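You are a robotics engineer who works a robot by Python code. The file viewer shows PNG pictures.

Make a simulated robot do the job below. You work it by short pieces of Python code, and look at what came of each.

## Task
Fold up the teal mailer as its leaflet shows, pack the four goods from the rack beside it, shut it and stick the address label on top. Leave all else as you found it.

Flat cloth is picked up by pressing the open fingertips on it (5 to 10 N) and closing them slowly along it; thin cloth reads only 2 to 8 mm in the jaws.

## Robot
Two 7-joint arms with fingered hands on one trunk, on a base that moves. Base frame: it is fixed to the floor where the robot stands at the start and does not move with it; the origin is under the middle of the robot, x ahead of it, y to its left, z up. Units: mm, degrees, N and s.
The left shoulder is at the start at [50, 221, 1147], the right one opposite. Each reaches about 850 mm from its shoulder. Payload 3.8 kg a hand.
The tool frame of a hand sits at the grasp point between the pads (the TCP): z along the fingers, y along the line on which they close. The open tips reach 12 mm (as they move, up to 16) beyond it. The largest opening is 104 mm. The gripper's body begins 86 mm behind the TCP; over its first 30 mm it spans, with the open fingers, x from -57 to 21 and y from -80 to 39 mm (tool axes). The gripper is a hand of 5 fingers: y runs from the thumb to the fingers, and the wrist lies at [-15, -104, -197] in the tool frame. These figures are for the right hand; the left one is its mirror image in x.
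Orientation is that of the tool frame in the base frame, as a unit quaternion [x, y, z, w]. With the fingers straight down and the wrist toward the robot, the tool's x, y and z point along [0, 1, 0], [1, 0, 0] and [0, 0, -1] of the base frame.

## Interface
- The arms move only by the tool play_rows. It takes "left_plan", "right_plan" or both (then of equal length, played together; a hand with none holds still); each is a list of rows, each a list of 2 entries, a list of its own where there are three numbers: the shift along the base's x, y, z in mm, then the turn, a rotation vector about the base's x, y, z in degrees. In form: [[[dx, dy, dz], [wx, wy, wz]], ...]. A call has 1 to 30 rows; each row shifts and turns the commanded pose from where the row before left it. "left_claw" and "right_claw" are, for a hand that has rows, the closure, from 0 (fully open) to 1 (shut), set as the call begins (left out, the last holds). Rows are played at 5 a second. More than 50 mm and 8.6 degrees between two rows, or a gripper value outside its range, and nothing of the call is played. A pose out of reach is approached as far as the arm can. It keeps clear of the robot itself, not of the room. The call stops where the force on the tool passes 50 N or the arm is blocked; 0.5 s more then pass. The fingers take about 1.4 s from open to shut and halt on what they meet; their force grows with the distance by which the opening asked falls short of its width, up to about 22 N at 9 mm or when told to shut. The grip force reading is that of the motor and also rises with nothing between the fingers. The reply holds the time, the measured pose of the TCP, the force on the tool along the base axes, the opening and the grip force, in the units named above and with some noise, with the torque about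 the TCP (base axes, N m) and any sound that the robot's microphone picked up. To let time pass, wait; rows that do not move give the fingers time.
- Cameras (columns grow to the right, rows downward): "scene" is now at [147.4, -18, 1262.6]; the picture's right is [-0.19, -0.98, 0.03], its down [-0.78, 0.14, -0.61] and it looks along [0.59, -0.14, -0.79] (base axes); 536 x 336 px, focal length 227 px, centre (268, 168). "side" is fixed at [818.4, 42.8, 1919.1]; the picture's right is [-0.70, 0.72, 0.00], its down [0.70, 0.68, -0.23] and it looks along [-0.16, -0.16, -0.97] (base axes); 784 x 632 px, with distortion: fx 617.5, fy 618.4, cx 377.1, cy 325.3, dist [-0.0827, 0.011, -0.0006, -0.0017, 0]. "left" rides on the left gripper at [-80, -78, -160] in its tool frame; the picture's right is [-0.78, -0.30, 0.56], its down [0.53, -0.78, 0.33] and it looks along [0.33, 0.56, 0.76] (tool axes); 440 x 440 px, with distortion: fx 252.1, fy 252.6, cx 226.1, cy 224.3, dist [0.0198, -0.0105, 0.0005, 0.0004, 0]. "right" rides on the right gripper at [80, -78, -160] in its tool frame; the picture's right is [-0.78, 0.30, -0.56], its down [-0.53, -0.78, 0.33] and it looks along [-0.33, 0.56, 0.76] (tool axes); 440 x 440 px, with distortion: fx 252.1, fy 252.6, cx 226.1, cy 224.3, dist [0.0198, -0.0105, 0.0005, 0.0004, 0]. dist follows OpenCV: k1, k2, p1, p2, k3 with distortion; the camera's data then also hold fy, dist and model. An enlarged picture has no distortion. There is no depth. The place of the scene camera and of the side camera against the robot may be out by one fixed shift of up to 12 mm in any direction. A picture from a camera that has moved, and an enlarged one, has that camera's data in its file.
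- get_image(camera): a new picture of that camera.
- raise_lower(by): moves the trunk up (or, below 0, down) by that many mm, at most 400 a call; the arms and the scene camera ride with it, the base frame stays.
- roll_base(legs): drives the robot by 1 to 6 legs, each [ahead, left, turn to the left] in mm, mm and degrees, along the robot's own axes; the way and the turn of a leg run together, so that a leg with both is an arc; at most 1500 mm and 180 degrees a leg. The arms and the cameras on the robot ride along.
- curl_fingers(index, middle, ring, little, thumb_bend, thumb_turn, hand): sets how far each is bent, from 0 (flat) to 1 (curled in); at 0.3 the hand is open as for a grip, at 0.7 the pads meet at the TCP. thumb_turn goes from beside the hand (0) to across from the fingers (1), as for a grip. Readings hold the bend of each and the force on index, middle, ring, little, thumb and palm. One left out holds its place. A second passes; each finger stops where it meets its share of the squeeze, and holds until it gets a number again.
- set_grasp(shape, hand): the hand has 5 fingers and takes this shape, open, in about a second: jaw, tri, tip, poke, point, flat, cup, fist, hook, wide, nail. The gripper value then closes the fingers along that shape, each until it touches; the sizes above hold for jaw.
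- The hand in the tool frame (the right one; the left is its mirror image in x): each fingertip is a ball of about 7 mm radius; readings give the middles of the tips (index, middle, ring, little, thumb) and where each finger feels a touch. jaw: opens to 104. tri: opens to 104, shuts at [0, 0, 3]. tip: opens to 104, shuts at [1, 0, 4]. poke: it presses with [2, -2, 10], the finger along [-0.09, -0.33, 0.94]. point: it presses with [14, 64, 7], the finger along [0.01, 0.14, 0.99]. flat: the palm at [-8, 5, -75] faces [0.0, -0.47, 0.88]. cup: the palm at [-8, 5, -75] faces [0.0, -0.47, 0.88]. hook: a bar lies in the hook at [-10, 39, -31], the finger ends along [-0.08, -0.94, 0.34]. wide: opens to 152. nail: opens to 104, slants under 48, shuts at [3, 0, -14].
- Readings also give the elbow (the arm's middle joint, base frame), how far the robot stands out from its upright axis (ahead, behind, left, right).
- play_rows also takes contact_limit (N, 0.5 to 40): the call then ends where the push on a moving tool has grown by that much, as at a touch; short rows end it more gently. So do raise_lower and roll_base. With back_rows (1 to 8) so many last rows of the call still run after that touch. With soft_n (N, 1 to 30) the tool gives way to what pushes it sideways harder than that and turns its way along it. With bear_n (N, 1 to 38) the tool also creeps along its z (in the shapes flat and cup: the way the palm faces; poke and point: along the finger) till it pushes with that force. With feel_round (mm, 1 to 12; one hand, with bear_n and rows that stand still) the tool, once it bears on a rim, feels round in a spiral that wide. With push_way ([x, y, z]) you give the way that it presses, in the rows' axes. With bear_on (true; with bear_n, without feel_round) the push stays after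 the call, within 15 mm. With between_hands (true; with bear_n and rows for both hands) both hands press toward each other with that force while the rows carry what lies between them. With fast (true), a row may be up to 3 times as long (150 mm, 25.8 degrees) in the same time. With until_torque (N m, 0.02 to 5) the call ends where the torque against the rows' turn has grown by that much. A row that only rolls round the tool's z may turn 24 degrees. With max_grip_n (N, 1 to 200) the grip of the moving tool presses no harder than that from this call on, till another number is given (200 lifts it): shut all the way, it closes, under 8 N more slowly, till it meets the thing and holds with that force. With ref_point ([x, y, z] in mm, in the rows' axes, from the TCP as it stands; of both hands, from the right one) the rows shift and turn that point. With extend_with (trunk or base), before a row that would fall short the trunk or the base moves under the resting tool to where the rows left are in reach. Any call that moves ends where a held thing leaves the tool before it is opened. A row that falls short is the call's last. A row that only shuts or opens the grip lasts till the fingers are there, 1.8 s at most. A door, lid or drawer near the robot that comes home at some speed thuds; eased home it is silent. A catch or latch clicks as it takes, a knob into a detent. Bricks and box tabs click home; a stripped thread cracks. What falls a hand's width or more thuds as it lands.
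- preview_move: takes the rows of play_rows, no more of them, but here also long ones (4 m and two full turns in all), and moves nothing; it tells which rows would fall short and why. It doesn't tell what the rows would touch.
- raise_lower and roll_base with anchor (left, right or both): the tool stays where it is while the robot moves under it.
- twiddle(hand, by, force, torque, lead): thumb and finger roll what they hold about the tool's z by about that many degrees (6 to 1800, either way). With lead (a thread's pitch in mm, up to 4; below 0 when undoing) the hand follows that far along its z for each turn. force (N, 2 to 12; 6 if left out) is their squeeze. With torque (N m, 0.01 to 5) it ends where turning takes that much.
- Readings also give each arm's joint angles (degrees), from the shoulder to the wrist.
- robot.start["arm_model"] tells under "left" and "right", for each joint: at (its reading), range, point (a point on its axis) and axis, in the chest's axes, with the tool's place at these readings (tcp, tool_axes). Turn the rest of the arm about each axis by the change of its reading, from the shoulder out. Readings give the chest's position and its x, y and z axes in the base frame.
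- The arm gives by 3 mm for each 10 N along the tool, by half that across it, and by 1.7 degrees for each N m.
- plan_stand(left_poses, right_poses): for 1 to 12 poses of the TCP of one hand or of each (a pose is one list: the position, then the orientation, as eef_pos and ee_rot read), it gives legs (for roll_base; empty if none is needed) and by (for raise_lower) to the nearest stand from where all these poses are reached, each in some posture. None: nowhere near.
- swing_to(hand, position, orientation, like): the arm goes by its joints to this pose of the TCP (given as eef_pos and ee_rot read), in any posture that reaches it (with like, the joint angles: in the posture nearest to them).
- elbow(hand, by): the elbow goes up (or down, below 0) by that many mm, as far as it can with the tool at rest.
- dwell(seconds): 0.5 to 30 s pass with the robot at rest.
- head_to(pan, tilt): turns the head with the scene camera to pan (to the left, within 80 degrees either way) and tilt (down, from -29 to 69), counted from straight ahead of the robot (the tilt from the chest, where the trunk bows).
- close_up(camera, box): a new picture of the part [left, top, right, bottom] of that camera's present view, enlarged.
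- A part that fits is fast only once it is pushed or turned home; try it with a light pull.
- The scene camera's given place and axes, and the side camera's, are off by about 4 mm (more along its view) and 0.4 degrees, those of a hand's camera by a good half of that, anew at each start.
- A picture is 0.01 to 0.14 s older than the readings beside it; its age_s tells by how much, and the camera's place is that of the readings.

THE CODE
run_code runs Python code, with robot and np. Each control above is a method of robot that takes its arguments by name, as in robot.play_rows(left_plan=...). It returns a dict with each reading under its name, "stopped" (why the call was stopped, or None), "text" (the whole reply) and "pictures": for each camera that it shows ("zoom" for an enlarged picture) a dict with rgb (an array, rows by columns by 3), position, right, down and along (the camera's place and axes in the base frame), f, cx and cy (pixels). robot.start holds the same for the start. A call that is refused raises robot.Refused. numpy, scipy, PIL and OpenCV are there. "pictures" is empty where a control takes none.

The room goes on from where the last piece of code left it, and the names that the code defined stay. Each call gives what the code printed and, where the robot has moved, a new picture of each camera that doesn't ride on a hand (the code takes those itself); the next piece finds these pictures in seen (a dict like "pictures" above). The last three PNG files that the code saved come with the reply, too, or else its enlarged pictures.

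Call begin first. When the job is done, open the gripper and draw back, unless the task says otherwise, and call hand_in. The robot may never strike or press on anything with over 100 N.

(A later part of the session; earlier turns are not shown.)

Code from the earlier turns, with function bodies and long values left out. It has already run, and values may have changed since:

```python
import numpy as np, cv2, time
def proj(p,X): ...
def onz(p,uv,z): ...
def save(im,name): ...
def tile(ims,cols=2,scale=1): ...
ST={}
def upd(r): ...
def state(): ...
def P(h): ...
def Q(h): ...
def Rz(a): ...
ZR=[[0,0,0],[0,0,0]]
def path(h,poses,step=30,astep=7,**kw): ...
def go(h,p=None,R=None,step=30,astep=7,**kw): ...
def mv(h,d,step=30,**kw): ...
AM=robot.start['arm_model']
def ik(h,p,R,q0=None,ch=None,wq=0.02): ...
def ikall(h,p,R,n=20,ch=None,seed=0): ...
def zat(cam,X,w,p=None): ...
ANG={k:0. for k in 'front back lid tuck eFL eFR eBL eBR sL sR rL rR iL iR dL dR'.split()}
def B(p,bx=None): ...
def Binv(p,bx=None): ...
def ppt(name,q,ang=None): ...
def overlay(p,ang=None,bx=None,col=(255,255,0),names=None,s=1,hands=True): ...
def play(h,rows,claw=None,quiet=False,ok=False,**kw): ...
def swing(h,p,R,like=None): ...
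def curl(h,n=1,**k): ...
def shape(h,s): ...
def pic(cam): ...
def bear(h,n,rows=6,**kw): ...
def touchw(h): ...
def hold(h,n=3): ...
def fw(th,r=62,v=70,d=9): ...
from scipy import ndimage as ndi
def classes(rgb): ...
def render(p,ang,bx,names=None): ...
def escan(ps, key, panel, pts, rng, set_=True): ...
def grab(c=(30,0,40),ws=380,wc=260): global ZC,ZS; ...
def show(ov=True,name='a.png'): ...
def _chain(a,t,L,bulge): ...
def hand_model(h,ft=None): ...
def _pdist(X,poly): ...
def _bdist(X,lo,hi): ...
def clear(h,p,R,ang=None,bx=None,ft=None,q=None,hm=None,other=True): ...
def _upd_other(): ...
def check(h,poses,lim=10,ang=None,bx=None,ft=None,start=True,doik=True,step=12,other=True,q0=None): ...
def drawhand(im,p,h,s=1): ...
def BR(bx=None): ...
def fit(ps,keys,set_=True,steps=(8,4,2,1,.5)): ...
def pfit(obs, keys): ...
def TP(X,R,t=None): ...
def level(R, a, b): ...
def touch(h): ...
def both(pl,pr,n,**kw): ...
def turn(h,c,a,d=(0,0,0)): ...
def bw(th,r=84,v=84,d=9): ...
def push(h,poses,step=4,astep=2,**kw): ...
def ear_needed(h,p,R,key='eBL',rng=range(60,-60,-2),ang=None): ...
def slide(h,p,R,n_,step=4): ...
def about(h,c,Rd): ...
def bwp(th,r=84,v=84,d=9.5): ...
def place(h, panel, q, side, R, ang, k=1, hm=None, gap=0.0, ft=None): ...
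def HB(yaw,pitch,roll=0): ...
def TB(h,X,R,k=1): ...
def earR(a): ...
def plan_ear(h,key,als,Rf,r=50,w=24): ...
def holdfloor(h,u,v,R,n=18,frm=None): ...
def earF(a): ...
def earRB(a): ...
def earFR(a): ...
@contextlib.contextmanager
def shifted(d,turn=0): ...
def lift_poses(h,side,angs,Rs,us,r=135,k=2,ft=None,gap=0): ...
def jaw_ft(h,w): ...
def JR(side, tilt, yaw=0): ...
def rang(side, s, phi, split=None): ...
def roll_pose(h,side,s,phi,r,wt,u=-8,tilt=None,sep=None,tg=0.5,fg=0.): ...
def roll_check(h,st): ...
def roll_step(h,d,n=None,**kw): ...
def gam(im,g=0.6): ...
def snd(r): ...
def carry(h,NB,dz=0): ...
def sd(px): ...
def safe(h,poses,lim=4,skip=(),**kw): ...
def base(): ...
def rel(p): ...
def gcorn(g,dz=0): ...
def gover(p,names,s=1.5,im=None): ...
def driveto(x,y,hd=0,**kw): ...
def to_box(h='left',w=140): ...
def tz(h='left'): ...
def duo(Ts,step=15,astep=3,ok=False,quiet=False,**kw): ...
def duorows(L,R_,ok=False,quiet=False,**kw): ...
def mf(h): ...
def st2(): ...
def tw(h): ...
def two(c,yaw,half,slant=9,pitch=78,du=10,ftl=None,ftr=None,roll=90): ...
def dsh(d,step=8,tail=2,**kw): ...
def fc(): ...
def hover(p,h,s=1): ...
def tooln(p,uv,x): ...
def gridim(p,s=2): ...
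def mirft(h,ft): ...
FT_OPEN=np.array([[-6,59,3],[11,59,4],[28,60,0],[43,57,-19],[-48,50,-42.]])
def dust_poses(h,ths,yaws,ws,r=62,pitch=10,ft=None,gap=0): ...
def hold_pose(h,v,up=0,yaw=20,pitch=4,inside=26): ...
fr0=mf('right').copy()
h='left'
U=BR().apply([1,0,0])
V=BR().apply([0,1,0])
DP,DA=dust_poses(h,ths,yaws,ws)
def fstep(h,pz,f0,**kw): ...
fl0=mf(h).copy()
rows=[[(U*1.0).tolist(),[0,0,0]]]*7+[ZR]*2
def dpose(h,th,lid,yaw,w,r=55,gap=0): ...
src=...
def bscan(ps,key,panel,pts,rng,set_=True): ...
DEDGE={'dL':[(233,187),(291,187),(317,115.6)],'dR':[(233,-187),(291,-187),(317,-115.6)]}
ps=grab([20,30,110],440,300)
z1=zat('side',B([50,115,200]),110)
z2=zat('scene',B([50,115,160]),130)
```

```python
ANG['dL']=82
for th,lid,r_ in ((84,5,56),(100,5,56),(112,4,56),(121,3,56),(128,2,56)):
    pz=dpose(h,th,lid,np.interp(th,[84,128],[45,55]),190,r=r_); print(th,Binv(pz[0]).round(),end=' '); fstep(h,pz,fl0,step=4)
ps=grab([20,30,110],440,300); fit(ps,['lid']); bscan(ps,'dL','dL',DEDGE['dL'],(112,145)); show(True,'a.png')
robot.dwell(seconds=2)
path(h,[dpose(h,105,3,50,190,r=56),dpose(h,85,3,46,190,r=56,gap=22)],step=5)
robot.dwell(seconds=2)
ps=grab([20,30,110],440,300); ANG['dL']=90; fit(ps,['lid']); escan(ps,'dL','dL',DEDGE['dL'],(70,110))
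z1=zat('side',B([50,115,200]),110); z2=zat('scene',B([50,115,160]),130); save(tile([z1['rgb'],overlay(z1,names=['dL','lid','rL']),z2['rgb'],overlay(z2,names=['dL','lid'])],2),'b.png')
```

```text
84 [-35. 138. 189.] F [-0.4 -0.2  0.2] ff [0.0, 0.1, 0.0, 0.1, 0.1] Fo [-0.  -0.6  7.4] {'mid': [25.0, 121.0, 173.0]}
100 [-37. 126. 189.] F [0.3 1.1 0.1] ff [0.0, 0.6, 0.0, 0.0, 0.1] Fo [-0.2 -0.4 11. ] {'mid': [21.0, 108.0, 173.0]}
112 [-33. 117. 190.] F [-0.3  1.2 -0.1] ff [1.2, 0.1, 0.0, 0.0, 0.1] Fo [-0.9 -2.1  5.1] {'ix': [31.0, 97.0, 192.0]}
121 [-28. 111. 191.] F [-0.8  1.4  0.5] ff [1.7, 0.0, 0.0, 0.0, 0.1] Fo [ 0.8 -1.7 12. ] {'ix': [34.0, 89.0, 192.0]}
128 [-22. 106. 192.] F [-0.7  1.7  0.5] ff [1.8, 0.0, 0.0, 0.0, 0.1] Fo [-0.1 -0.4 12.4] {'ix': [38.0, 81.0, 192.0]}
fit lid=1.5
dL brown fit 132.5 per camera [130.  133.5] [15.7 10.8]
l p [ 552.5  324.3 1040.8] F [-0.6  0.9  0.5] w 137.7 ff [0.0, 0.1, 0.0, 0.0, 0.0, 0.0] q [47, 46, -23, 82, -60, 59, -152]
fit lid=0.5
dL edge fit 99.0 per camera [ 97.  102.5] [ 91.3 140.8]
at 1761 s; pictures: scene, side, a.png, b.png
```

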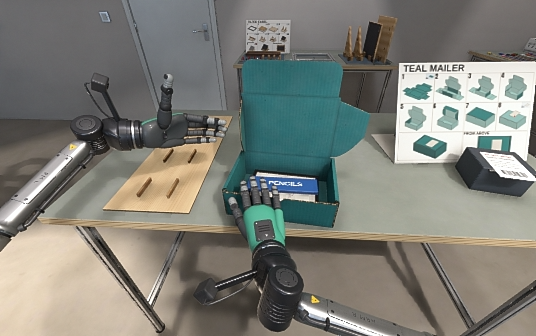

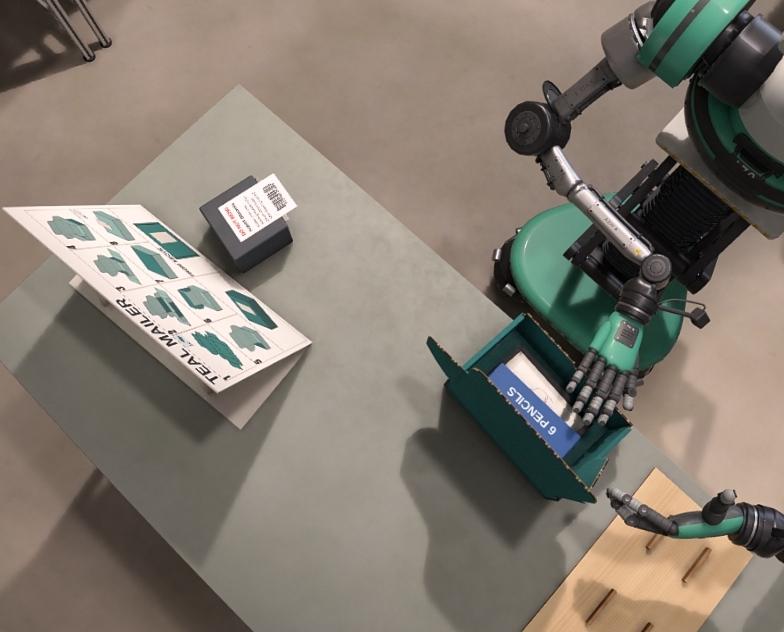

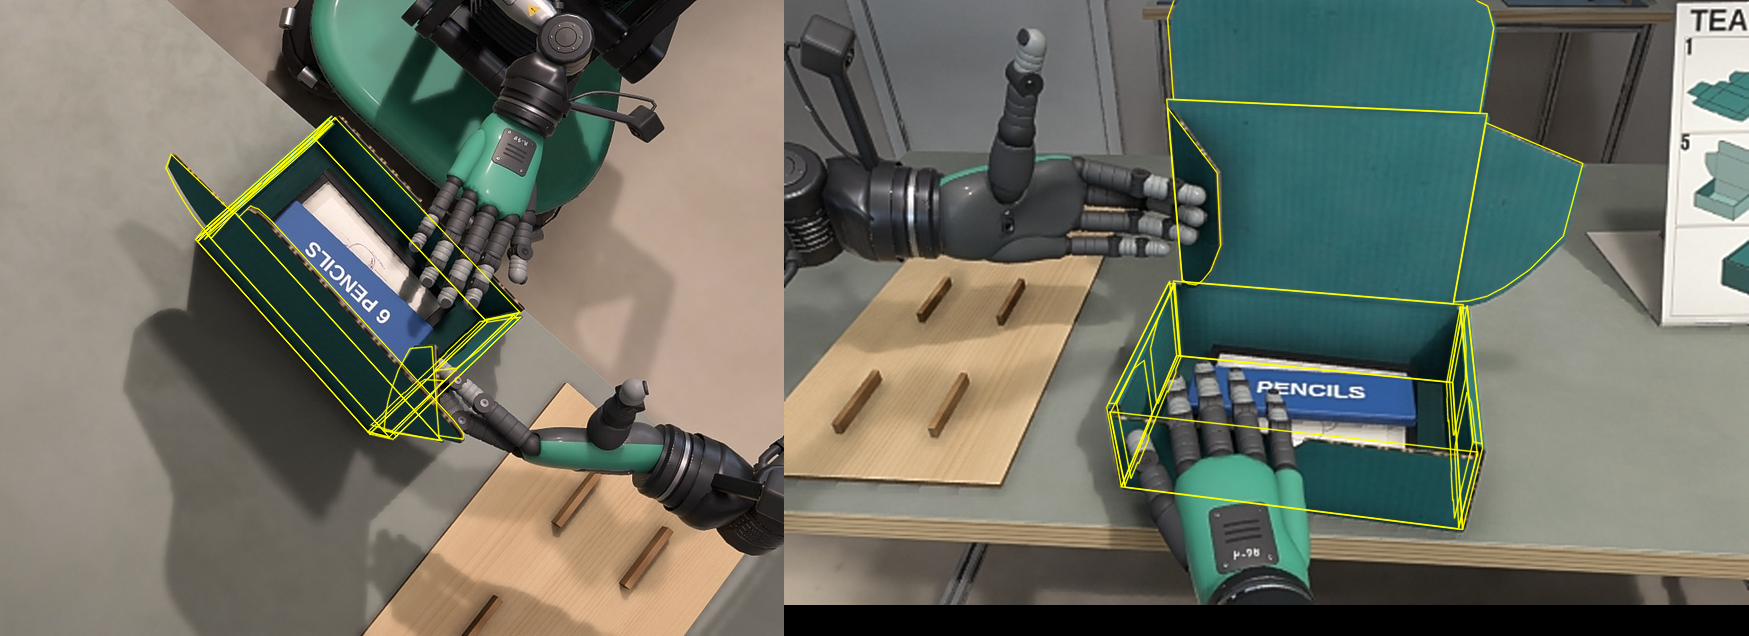

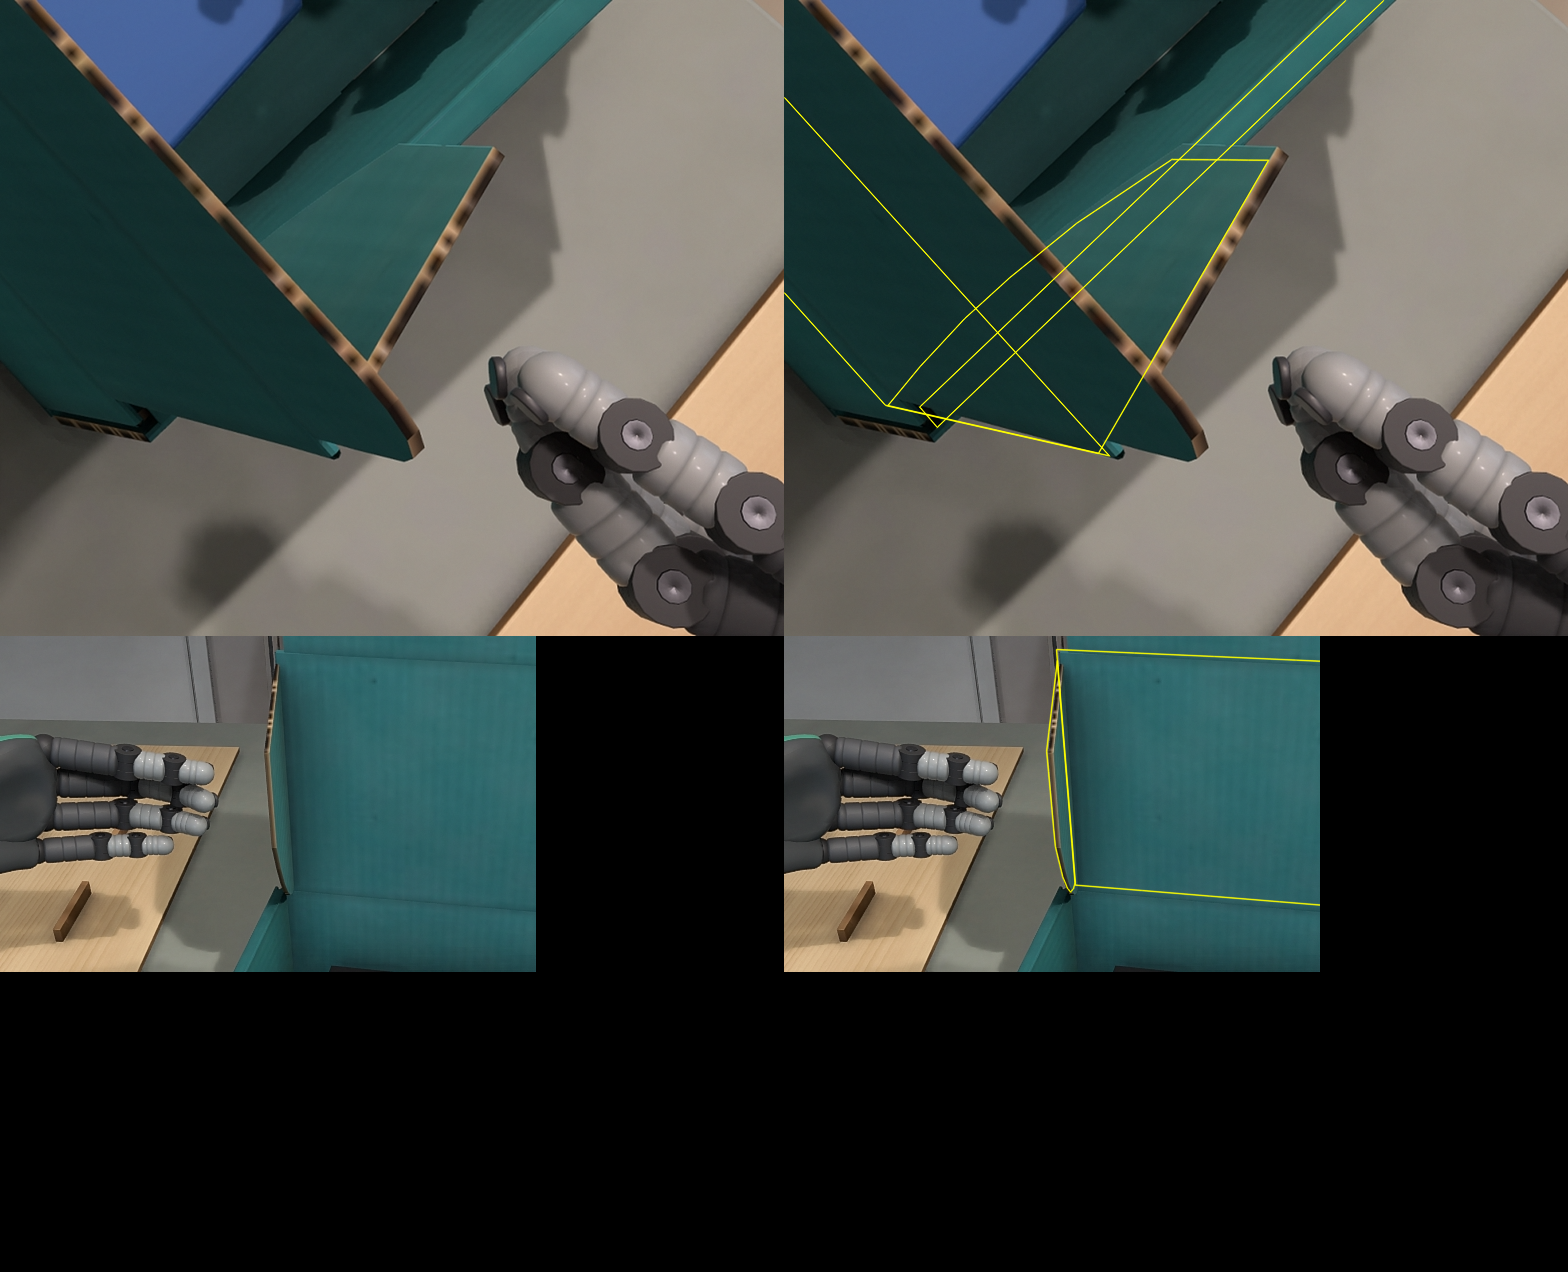

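```python
ANG['dL']=99
mv('right',[0,0,40],step=8)
mv('left',V*30-U*20,step=15,quiet=True)
b=base(); driveto(-260,b[1],0)
ps=grab([20,0,110],440,200); fit(ps,['x','y','yaw','lid','back','front','dR']); show(True,'a.png')
ftR=mirft('right',FT_OPEN)
ths=[0,12,24,36,48,60,75,90]; yaws=np.interp(ths,[0,45,118],[30,30,45]); ws=np.interp(ths,[0,20,75,118],[154,154,180,188])
DP,DA=dust_poses('right',ths,yaws,ws,ft=ftR)
HP=hold_pose('left',-65,up=35,inside=42)
GOAL=np.array([-35,235.]); HD=-5
with shifted(np.r_[GOAL-base()[:2],0],HD):
    print(ik('right',DP[0][0]+BR().apply([15,-50,0]),DP[0][1],q0=[-45,35,20,75,70,50,150])[:2])
    print(ik('right',*DP[-1],q0=[-45,35,20,75,70,50,150])[:2])
    for m,q,pts in ikall('right',*DP[0],n=8)[:3]: print('R',round(m),np.round(q).astype(int).tolist(),pts[3].round())
    for m,q,pts in ikall('left',*HP,n=8)[:3]: print('L',round(m),np.round(q).astype(int).tolist(),pts[3].round())
print(AM['right']['range'])
```

```text
r p [460.3 229.  888.8] F [-0.2 -0.6 -0.4] w 0.0 ff [0.1, 0.0, 0.0, 0.0, 0.0, 0.0] q [48, 22, -72, 116, -22, -72, 68]
base [-262.1  149.1   -0.1]
fit x=566.0 y=161.3 yaw=-5.3 lid=0.0 back=88.5 front=86.5 dR=2.5
(array([  93.3,   63.8, -100.7,   79. ,   10.1,   27.1,  166.6]), np.float64(0.038260406465504056))
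(array([ 105.8,   70.3, -111. ,  103.1,   11.2,   19.4,  166. ]), np.float64(0.054146199982750005))
R 33 [41, 47, -24, 89, -75, 35, -139] [ 112. -206.  976.]
R 27 [48, 55, -37, 89, -61, 28, -145] [ 111. -228. 1009.]
R 19 [56, 59, -51, 89, -47, 23, -153] [ 113. -240. 1038.]
L 22 [62, 30, -84, 122, -14, -71, 78] [264. 551. 980.]
L 22 [15, 6, -44, 122, -24, -55, 30] [ 89. 459. 849.]
L 15 [3, -8, -36, 122, -23, -48, 10] [ 26. 394. 850.]
[[-66.0, 170.0], [-23.0, 147.0], [-147.0, 147.0], [2.0, 144.0], [-164.0, 164.0], [-115.0, 115.0], [-172.0, 172.0]]
at 1765 s; pictures: scene, side, a.png
```

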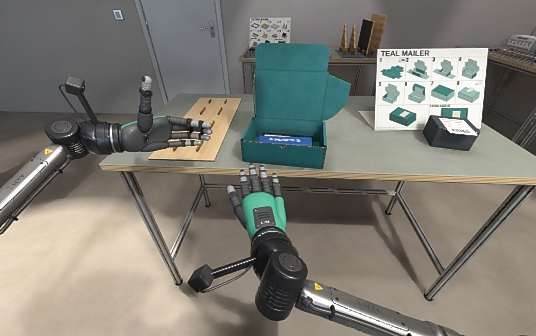

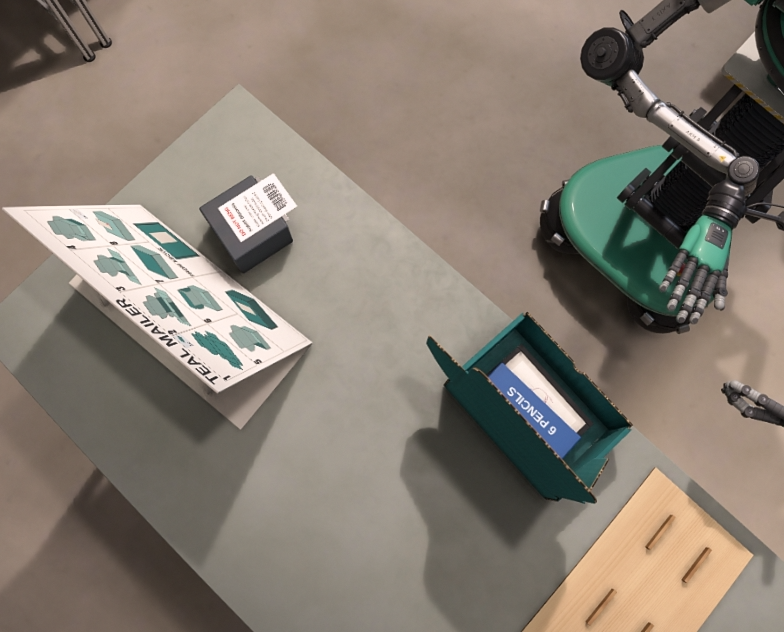

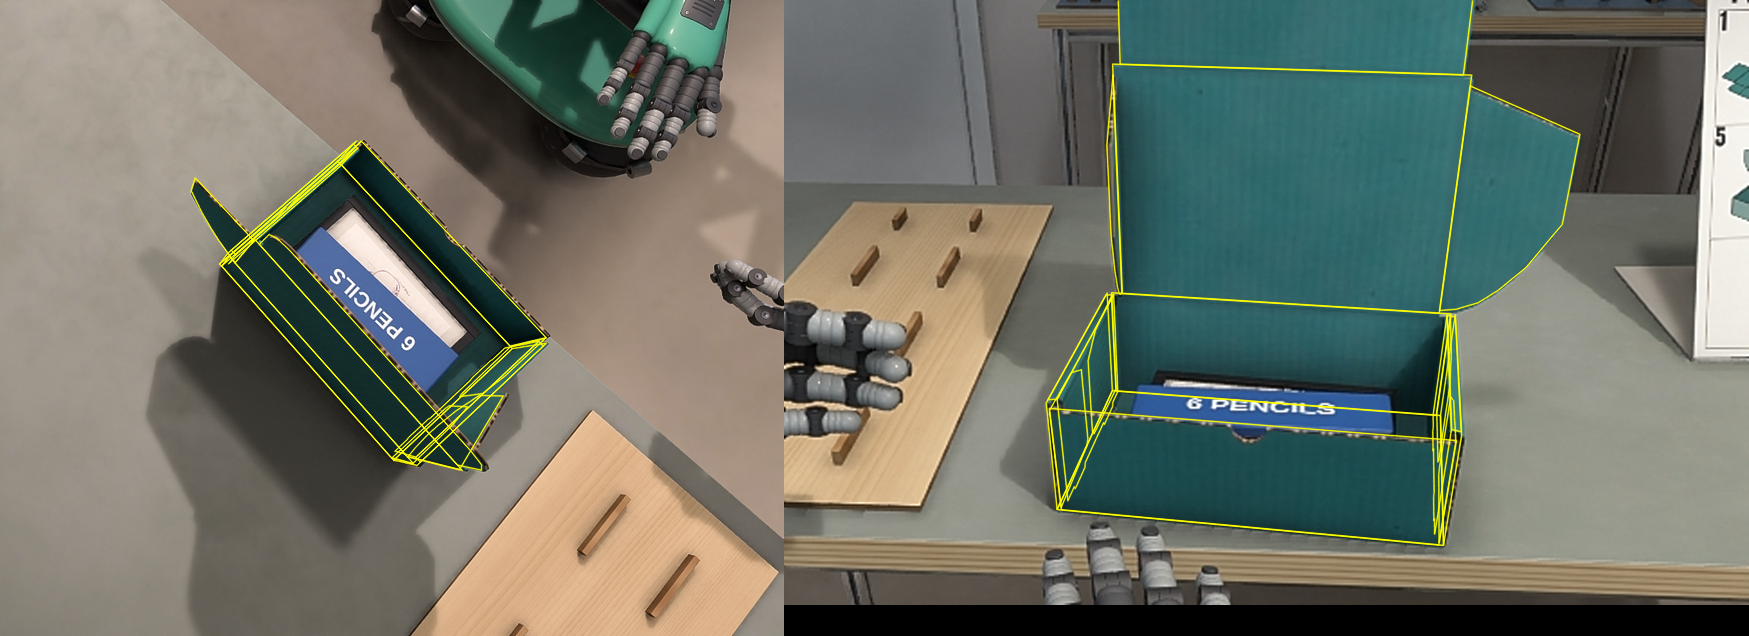

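```python
ANG['dR']=0; ANG['lid']=0.5
U=BR().apply([1,0,0]); V=BR().apply([0,1,0])
driveto(-265,255,HD)
def pre(p,R,goal,hd):
    # the pose that comes to (p,R) when the base drives to goal
    b=base(); Rr=Rz(b[2]-hd); return np.r_[b[:2],0]+Rr.apply(np.array(p)-np.r_[goal,0]), Rr*R
shape('right','jaw'); curl('right',n=2,thumb_turn=0.1,thumb_bend=0.3)
DP,DA=dust_poses('right',ths,yaws,ws)
swing('right',*pre(DP[0][0]+BR().apply([15,-50,0]),DP[0][1],GOAL,HD),like=[45,40,-20,80,-75,45,-145])
shape('left','flat')
swing('left',*pre(*HP,GOAL,HD),like=[49,22,-75,120,-22,-72,70])
dd=np.r_[GOAL-base()[:2],0]
for hh in ('left','right'): print(hh,check(hh,[(P(hh)+dd,Q(hh))],lim=60,doik=False,other=False))
```

```text
base [-258.7  251.4   -4.8]
r p [ 376.7  -43.3 1006.9] F [-0.4 -0.7  0. ] w 137.4 ff [0.1, 0.0, 0.1, 0.0, 0.0, 0.0] q [44, 47, -22, 78, -66, 42, -149]
l p [220.1 140.7 895.4] F [0.7 0.  0. ] w 95.9 ff [0.0, 0.1, 0.2, 0.0, 0.0, 0.0] q [46, 26, -70, 121, -18, -67, 65]
0 [444. 125. 895.]  front:little_tip 25 eFR:thumb_tip 48 sR:thumb_tip 50 rR:index_tip 47 iR:index_tip 47
left 25.158957139357504
0 [ 600.  -59. 1007.]  dR:index_tip 29
right 29.216393607090176
at 1781 s; pictures: scene, side
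```

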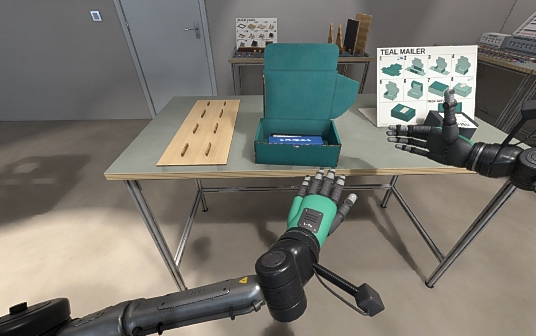

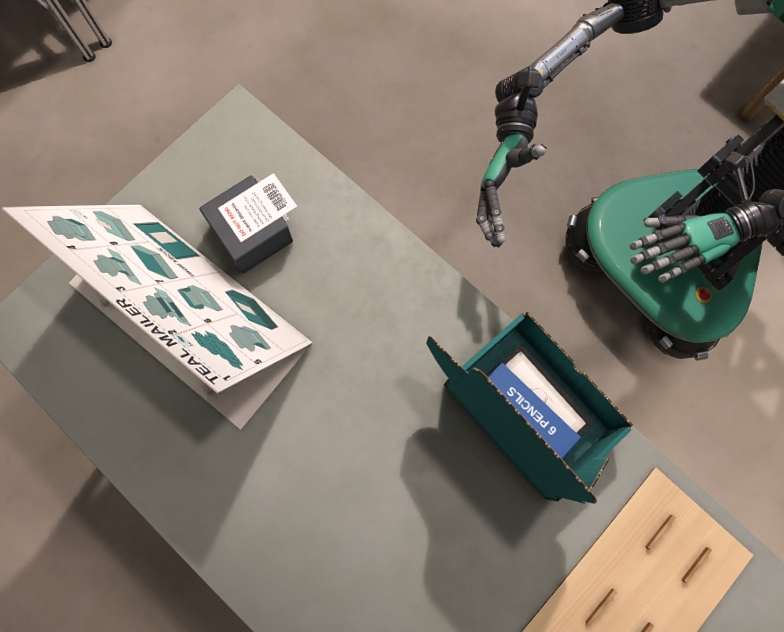

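```python
S_=pic('side'); print('leg',onz(S_,[[748,118]],0))
driveto(*GOAL,HD)
upd(robot.head_to(pan=-3,tilt=28))
hp=hold_pose('left',-65,up=16,inside=42)
go('left',*hp,step=8,quiet=True)
state(); fl0=mf('left').copy(); fr0=mf('right').copy()
r=mv('left',[0,0,-22],step=2,contact_limit=2.5,ok=True)
r=bear('left',10,rows=10,push_way=[0,0,-1])
rows=[[(U*1.0).tolist(),[0,0,0]]]*3+[ZR]*2
play('left',rows,bear_n=10,bear_on=True,push_way=[0,0,-1],ok=True)
state(); print(BR().inv().apply(mf('left')-fl0), ST['left_finger forces'], touch('left'))
ps=grab([20,-30,110],440,300); show(True,'a.png')
```

```text
leg [[-985.2  166.4    0. ]]
base [-40.3 240.3  -4.8]
STOPPED: stopped in row 9 (left hand): the force on the tool changed by as much as was asked; the commanded pose now lies on the row's line, as far along as the tool got
  > stopped in row 9 (left hand): the force on the tool changed by as much as was asked; the commanded pose now lies on the row's line, as far along as the tool got
l p [445.3 123.7 861.2] F [-1.1 -0.8  0.1] w 95.9 ff [0.0, 0.1, 0.0, 0.1, 0.0, 0.0] q [43, 26, -71, 117, -23, -62, 68]
l p [445.8 122.2 855.9] F [ 0.8  0.4 10.7] w 0.0 ff [7.9, 0.0, 3.6, 1.6, 0.0, 0.0] q [42, 26, -71, 116, -25, -61, 69]
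l p [447.1 122.8 855.3] F [-1.2  0.9  8.9] w 95.8 ff [6.7, 0.0, 1.8, 1.6, 0.0, 0.0] q [42, 26, -71, 115, -25, -60, 69]
[-2.2  1.1  9.3] [7.2, 0.1, 1.6, 0.4, 0.1, 0.1] {'ix': [-88.0, -72.0, 80.0], 'ring': [-90.0, -24.0, 79.0], 'lit': [-89.0, -8.0, 80.0]}
at 1793 s; pictures: scene, side, a.png
```

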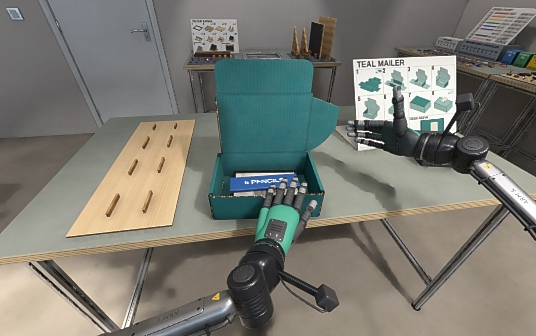

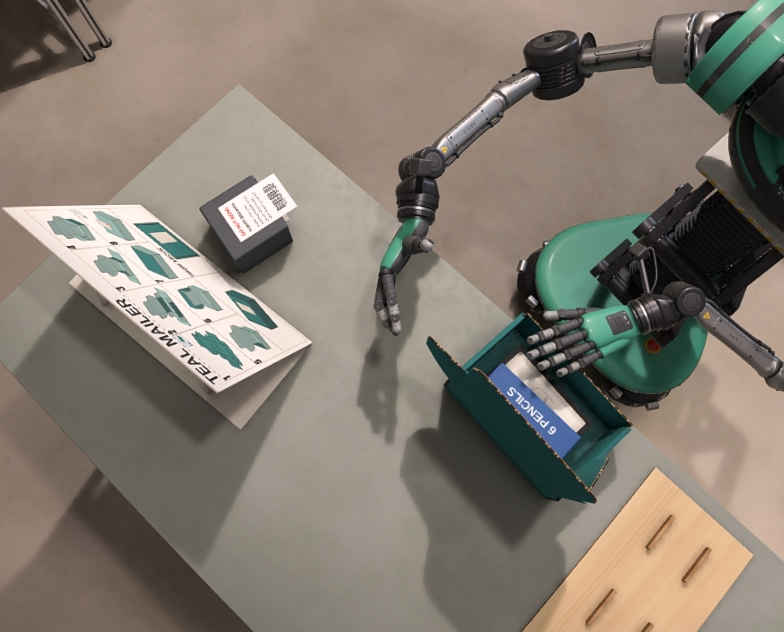

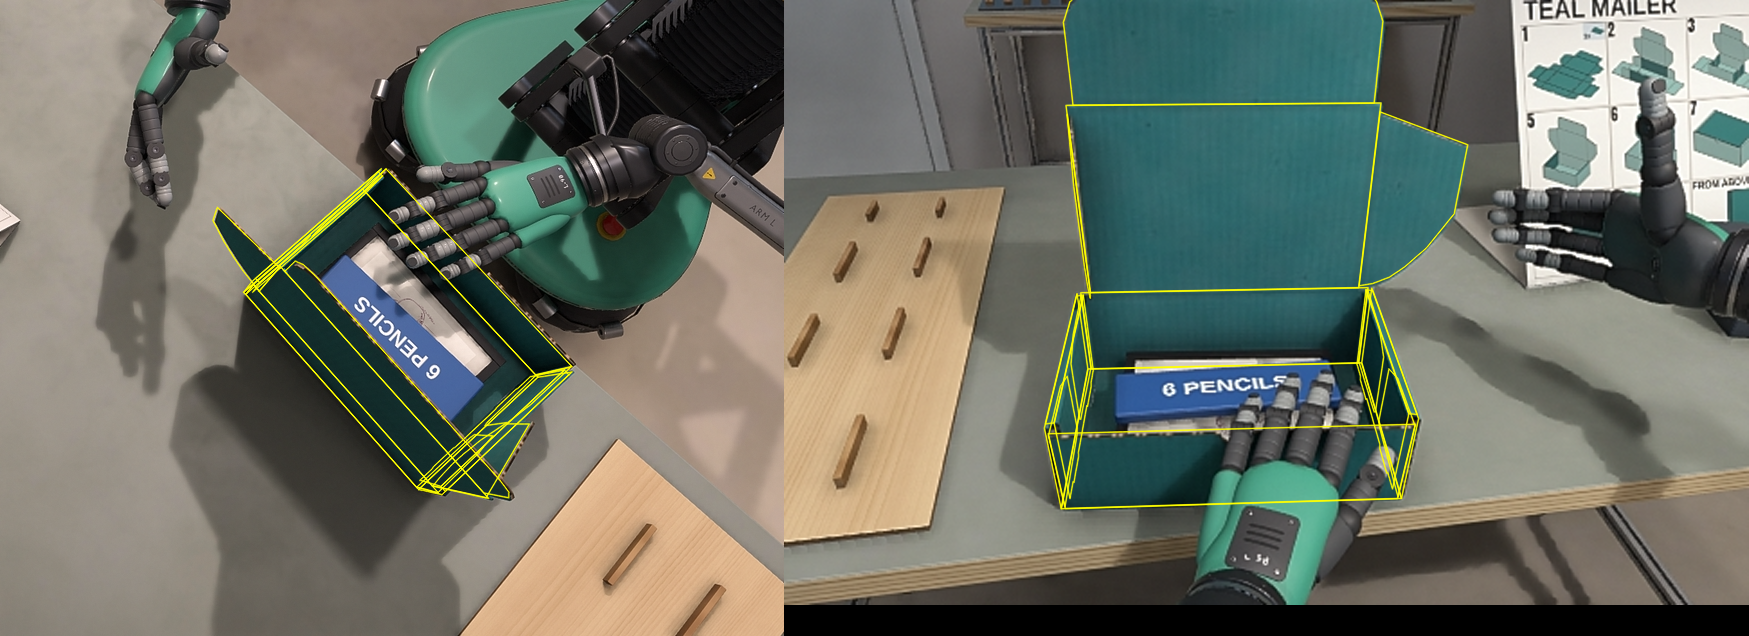

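```python
h='right'
p0=dpose(h,0,0.5,30,154,r=62)
safe(h,[(p0[0]+12*U,p0[1])],lim=5,step=10)
state(); fr0=mf(h).copy()
for th,lid,w_ in ((0,0.5,154),(8,3,154),(18,6,156),(30,8,160),(42,9,168),(55,9,176)):
    pz=dpose(h,th,lid,np.interp(th,[45,118],[30,45]),w_,r=60 if th>10 else 62); print(th,Binv(pz[0]).round(),end=' '); fstep(h,pz,fr0,step=3)
ps=grab([20,-30,110],440,300); fit(ps,['lid','dR']); show(True,'a.png'); print(touch('left'))
```

```text
0 [ 601.  -13. 1008.]  
r p [ 600.6  -12.9 1007.9] F [ 0.6 -0.3 -0.1] w 137.4 ff [0.1, 0.1, 0.0, 0.0, 0.1, 0.1] q [45, 46, -27, 83, -72, 36, -142]
0 [  38. -170.  156.] F [-0.1  0.4 -0. ] ff [0.1, 0.0, 0.1, 0.0, 0.1] Fo [-0.4  0.7  8.7] {'ix': [98.0, -225.0, 164.0], 'mid': [87.0, -232.0, 144.0], 'ring': [77.0, -238.0, 124.0], 'lit': [68.0, -240.0, 111.0]}
8 [  27. -171.  157.] F [ 0.3 -0.6 -0.4] ff [0.6, 0.1, 0.0, 0.1, 0.0] Fo [0.5 1.3 9.8] {'ix': [75.0, -181.0, 155.0]}
18 [  14. -169.  157.] F [ 0.8 -0.4  0. ] ff [0.9, 0.3, 0.1, 0.0, 0.0] Fo [-0.7  1.   9.5] {'ix': [65.0, -182.0, 156.0]}
30 [  -2. -166.  159.] F [ 1.4 -1.9 -0.5] ff [0.8, 1.3, 0.1, 0.0, 0.1] Fo [-0.3  0.7 11.1] {'ix': [47.0, -177.0, 157.0], 'mid': [51.0, -172.0, 138.0]}
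42 [ -17. -159.  164.] F [ 1.9 -0.8 -1.2] ff [0.6, 1.6, 0.1, 0.0, 0.0] Fo [-0.6  0.6  5.3] {'ix': [35.0, -162.0, 161.0], 'mid': [36.0, -165.0, 144.0]}
55 [ -30. -152.  172.] F [ 1.3 -0.9 -0.6] ff [0.7, 1.4, 0.1, 0.1, 0.0] Fo [-0.2  0.7  9.8] {'ix': [24.0, -154.0, 170.0], 'mid': [24.0, -155.0, 153.0]}
fit lid=8.5 dR=50.0
{'ix': [-90.0, -70.0, 81.0], 'mid': [-91.0, -46.0, 80.0], 'ring': [-91.0, -23.0, 81.0], 'lit': [-90.0, -7.0, 81.0]}
at 1809 s; pictures: scene, side, a.png
```

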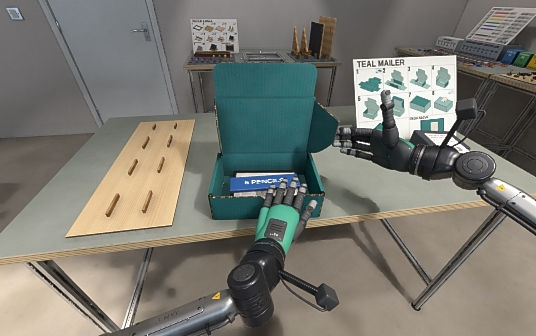

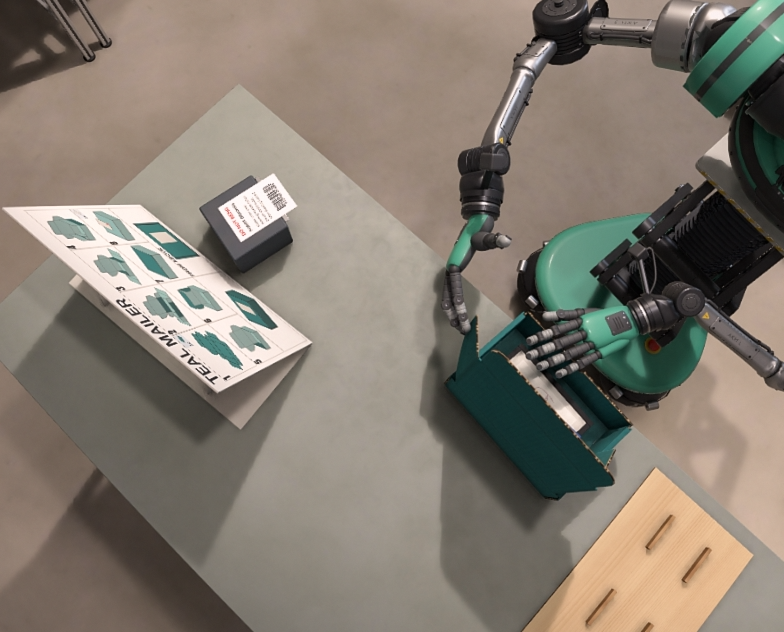

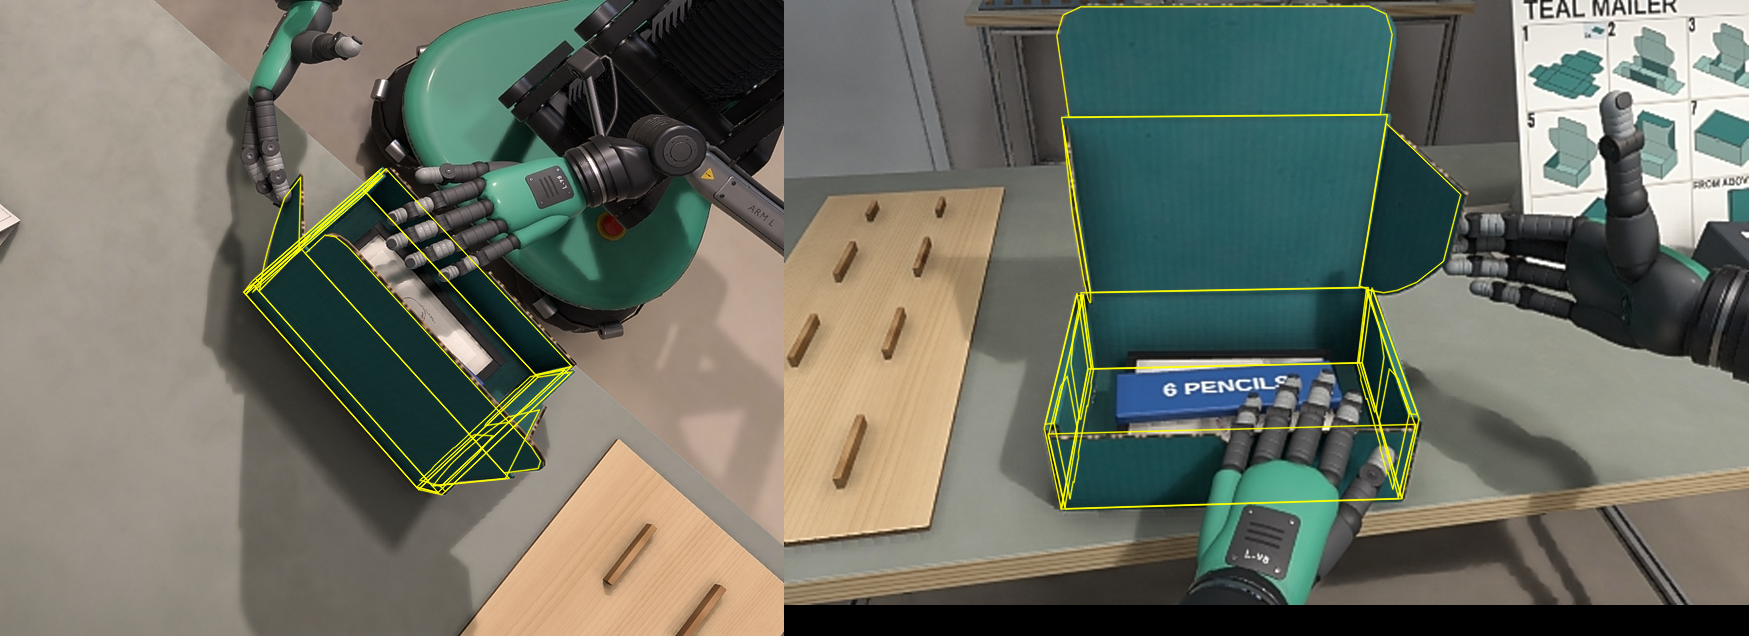

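```python
for th,lid,w_,r_ in ((68,9,182,58),(82,8,187,57),(96,6,190,56),(108,4,190,56),(118,3,190,56)):
    pz=dpose(h,th,lid,np.interp(th,[45,84,128],[30,42,55]),w_,r=r_); print(th,Binv(pz[0]).round(),end=' '); fstep(h,pz,fr0,step=3)
ps=grab([20,-30,110],440,300); ANG['dR']=118; fit(ps,['lid']); bscan(ps,'dR','dR',DEDGE['dR'],(108,145)); show(True,'a.png')
robot.dwell(seconds=1)
path(h,[dpose(h,100,3,50,190,r=56),dpose(h,82,3,46,190,r=56,gap=22)],step=5)
robot.dwell(seconds=2)
ps=grab([20,-30,110],440,300); ANG['dR']=88; fit(ps,['lid']); escan(ps,'dR','dR',DEDGE['dR'],(70,110))
z1=zat('side',B([50,-115,200]),110); z2=zat('scene',B([50,-115,160]),130); save(tile([z1['rgb'],overlay(z1,names=['dR','lid','rR']),z2['rgb'],overlay(z2,names=['dR','lid'])],2),'b.png')
```

```text
68 [ -38. -146.  177.] F [ 0.7 -1.7 -1.2] ff [1.3, 0.7, 0.0, 0.1, 0.1] Fo [0.2 0.8 5.8] {'ix': [21.0, -141.0, 173.0], 'mid': [20.0, -142.0, 157.0]}
82 [ -42. -137.  183.] F [ 0.7 -1.6 -0.6] ff [0.4, 1.2, 0.0, 0.1, 0.1] Fo [-0.1  0.7  8.8] {'ix': [16.0, -125.0, 183.0], 'mid': [21.0, -125.0, 169.0]}
96 [ -40. -127.  187.] F [-0.6 -1.3  0.7] ff [0.1, 1.5, 0.1, 0.0, 0.0] Fo [ 1.   0.4 10.2] {'mid': [19.0, -113.0, 169.0]}
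108 [ -35. -119.  190.] F [-0.1 -1.4 -0.3] ff [0.3, 0.9, 0.0, 0.0, 0.1] Fo [-0.   0.5  4.6] {'ix': [31.0, -102.0, 191.0], 'mid': [25.0, -102.0, 174.0]}
118 [ -30. -113.  191.] F [-0.5 -1.9 -0.2] ff [2.0, 0.0, 0.0, 0.0, 0.0] Fo [ 1.2  1.6 11.7] {'ix': [34.0, -91.0, 193.0]}
fit lid=2.5
dR brown fit 115.0 per camera [115.5 115. ] [18.6 14.4]
r p [ 522.5    2.7 1040.5] F [-1.   0.6 -0.4] w 138.3 ff [0.0, 0.1, 0.0, 0.0, 0.0, 0.0] q [41, 50, -20, 90, -60, 52, -149]
fit lid=2.5
dR edge fit 81.5 per camera [85.  81.5] [149.8 147.2]
at 1824 s; pictures: scene, side, a.png, b.png
```

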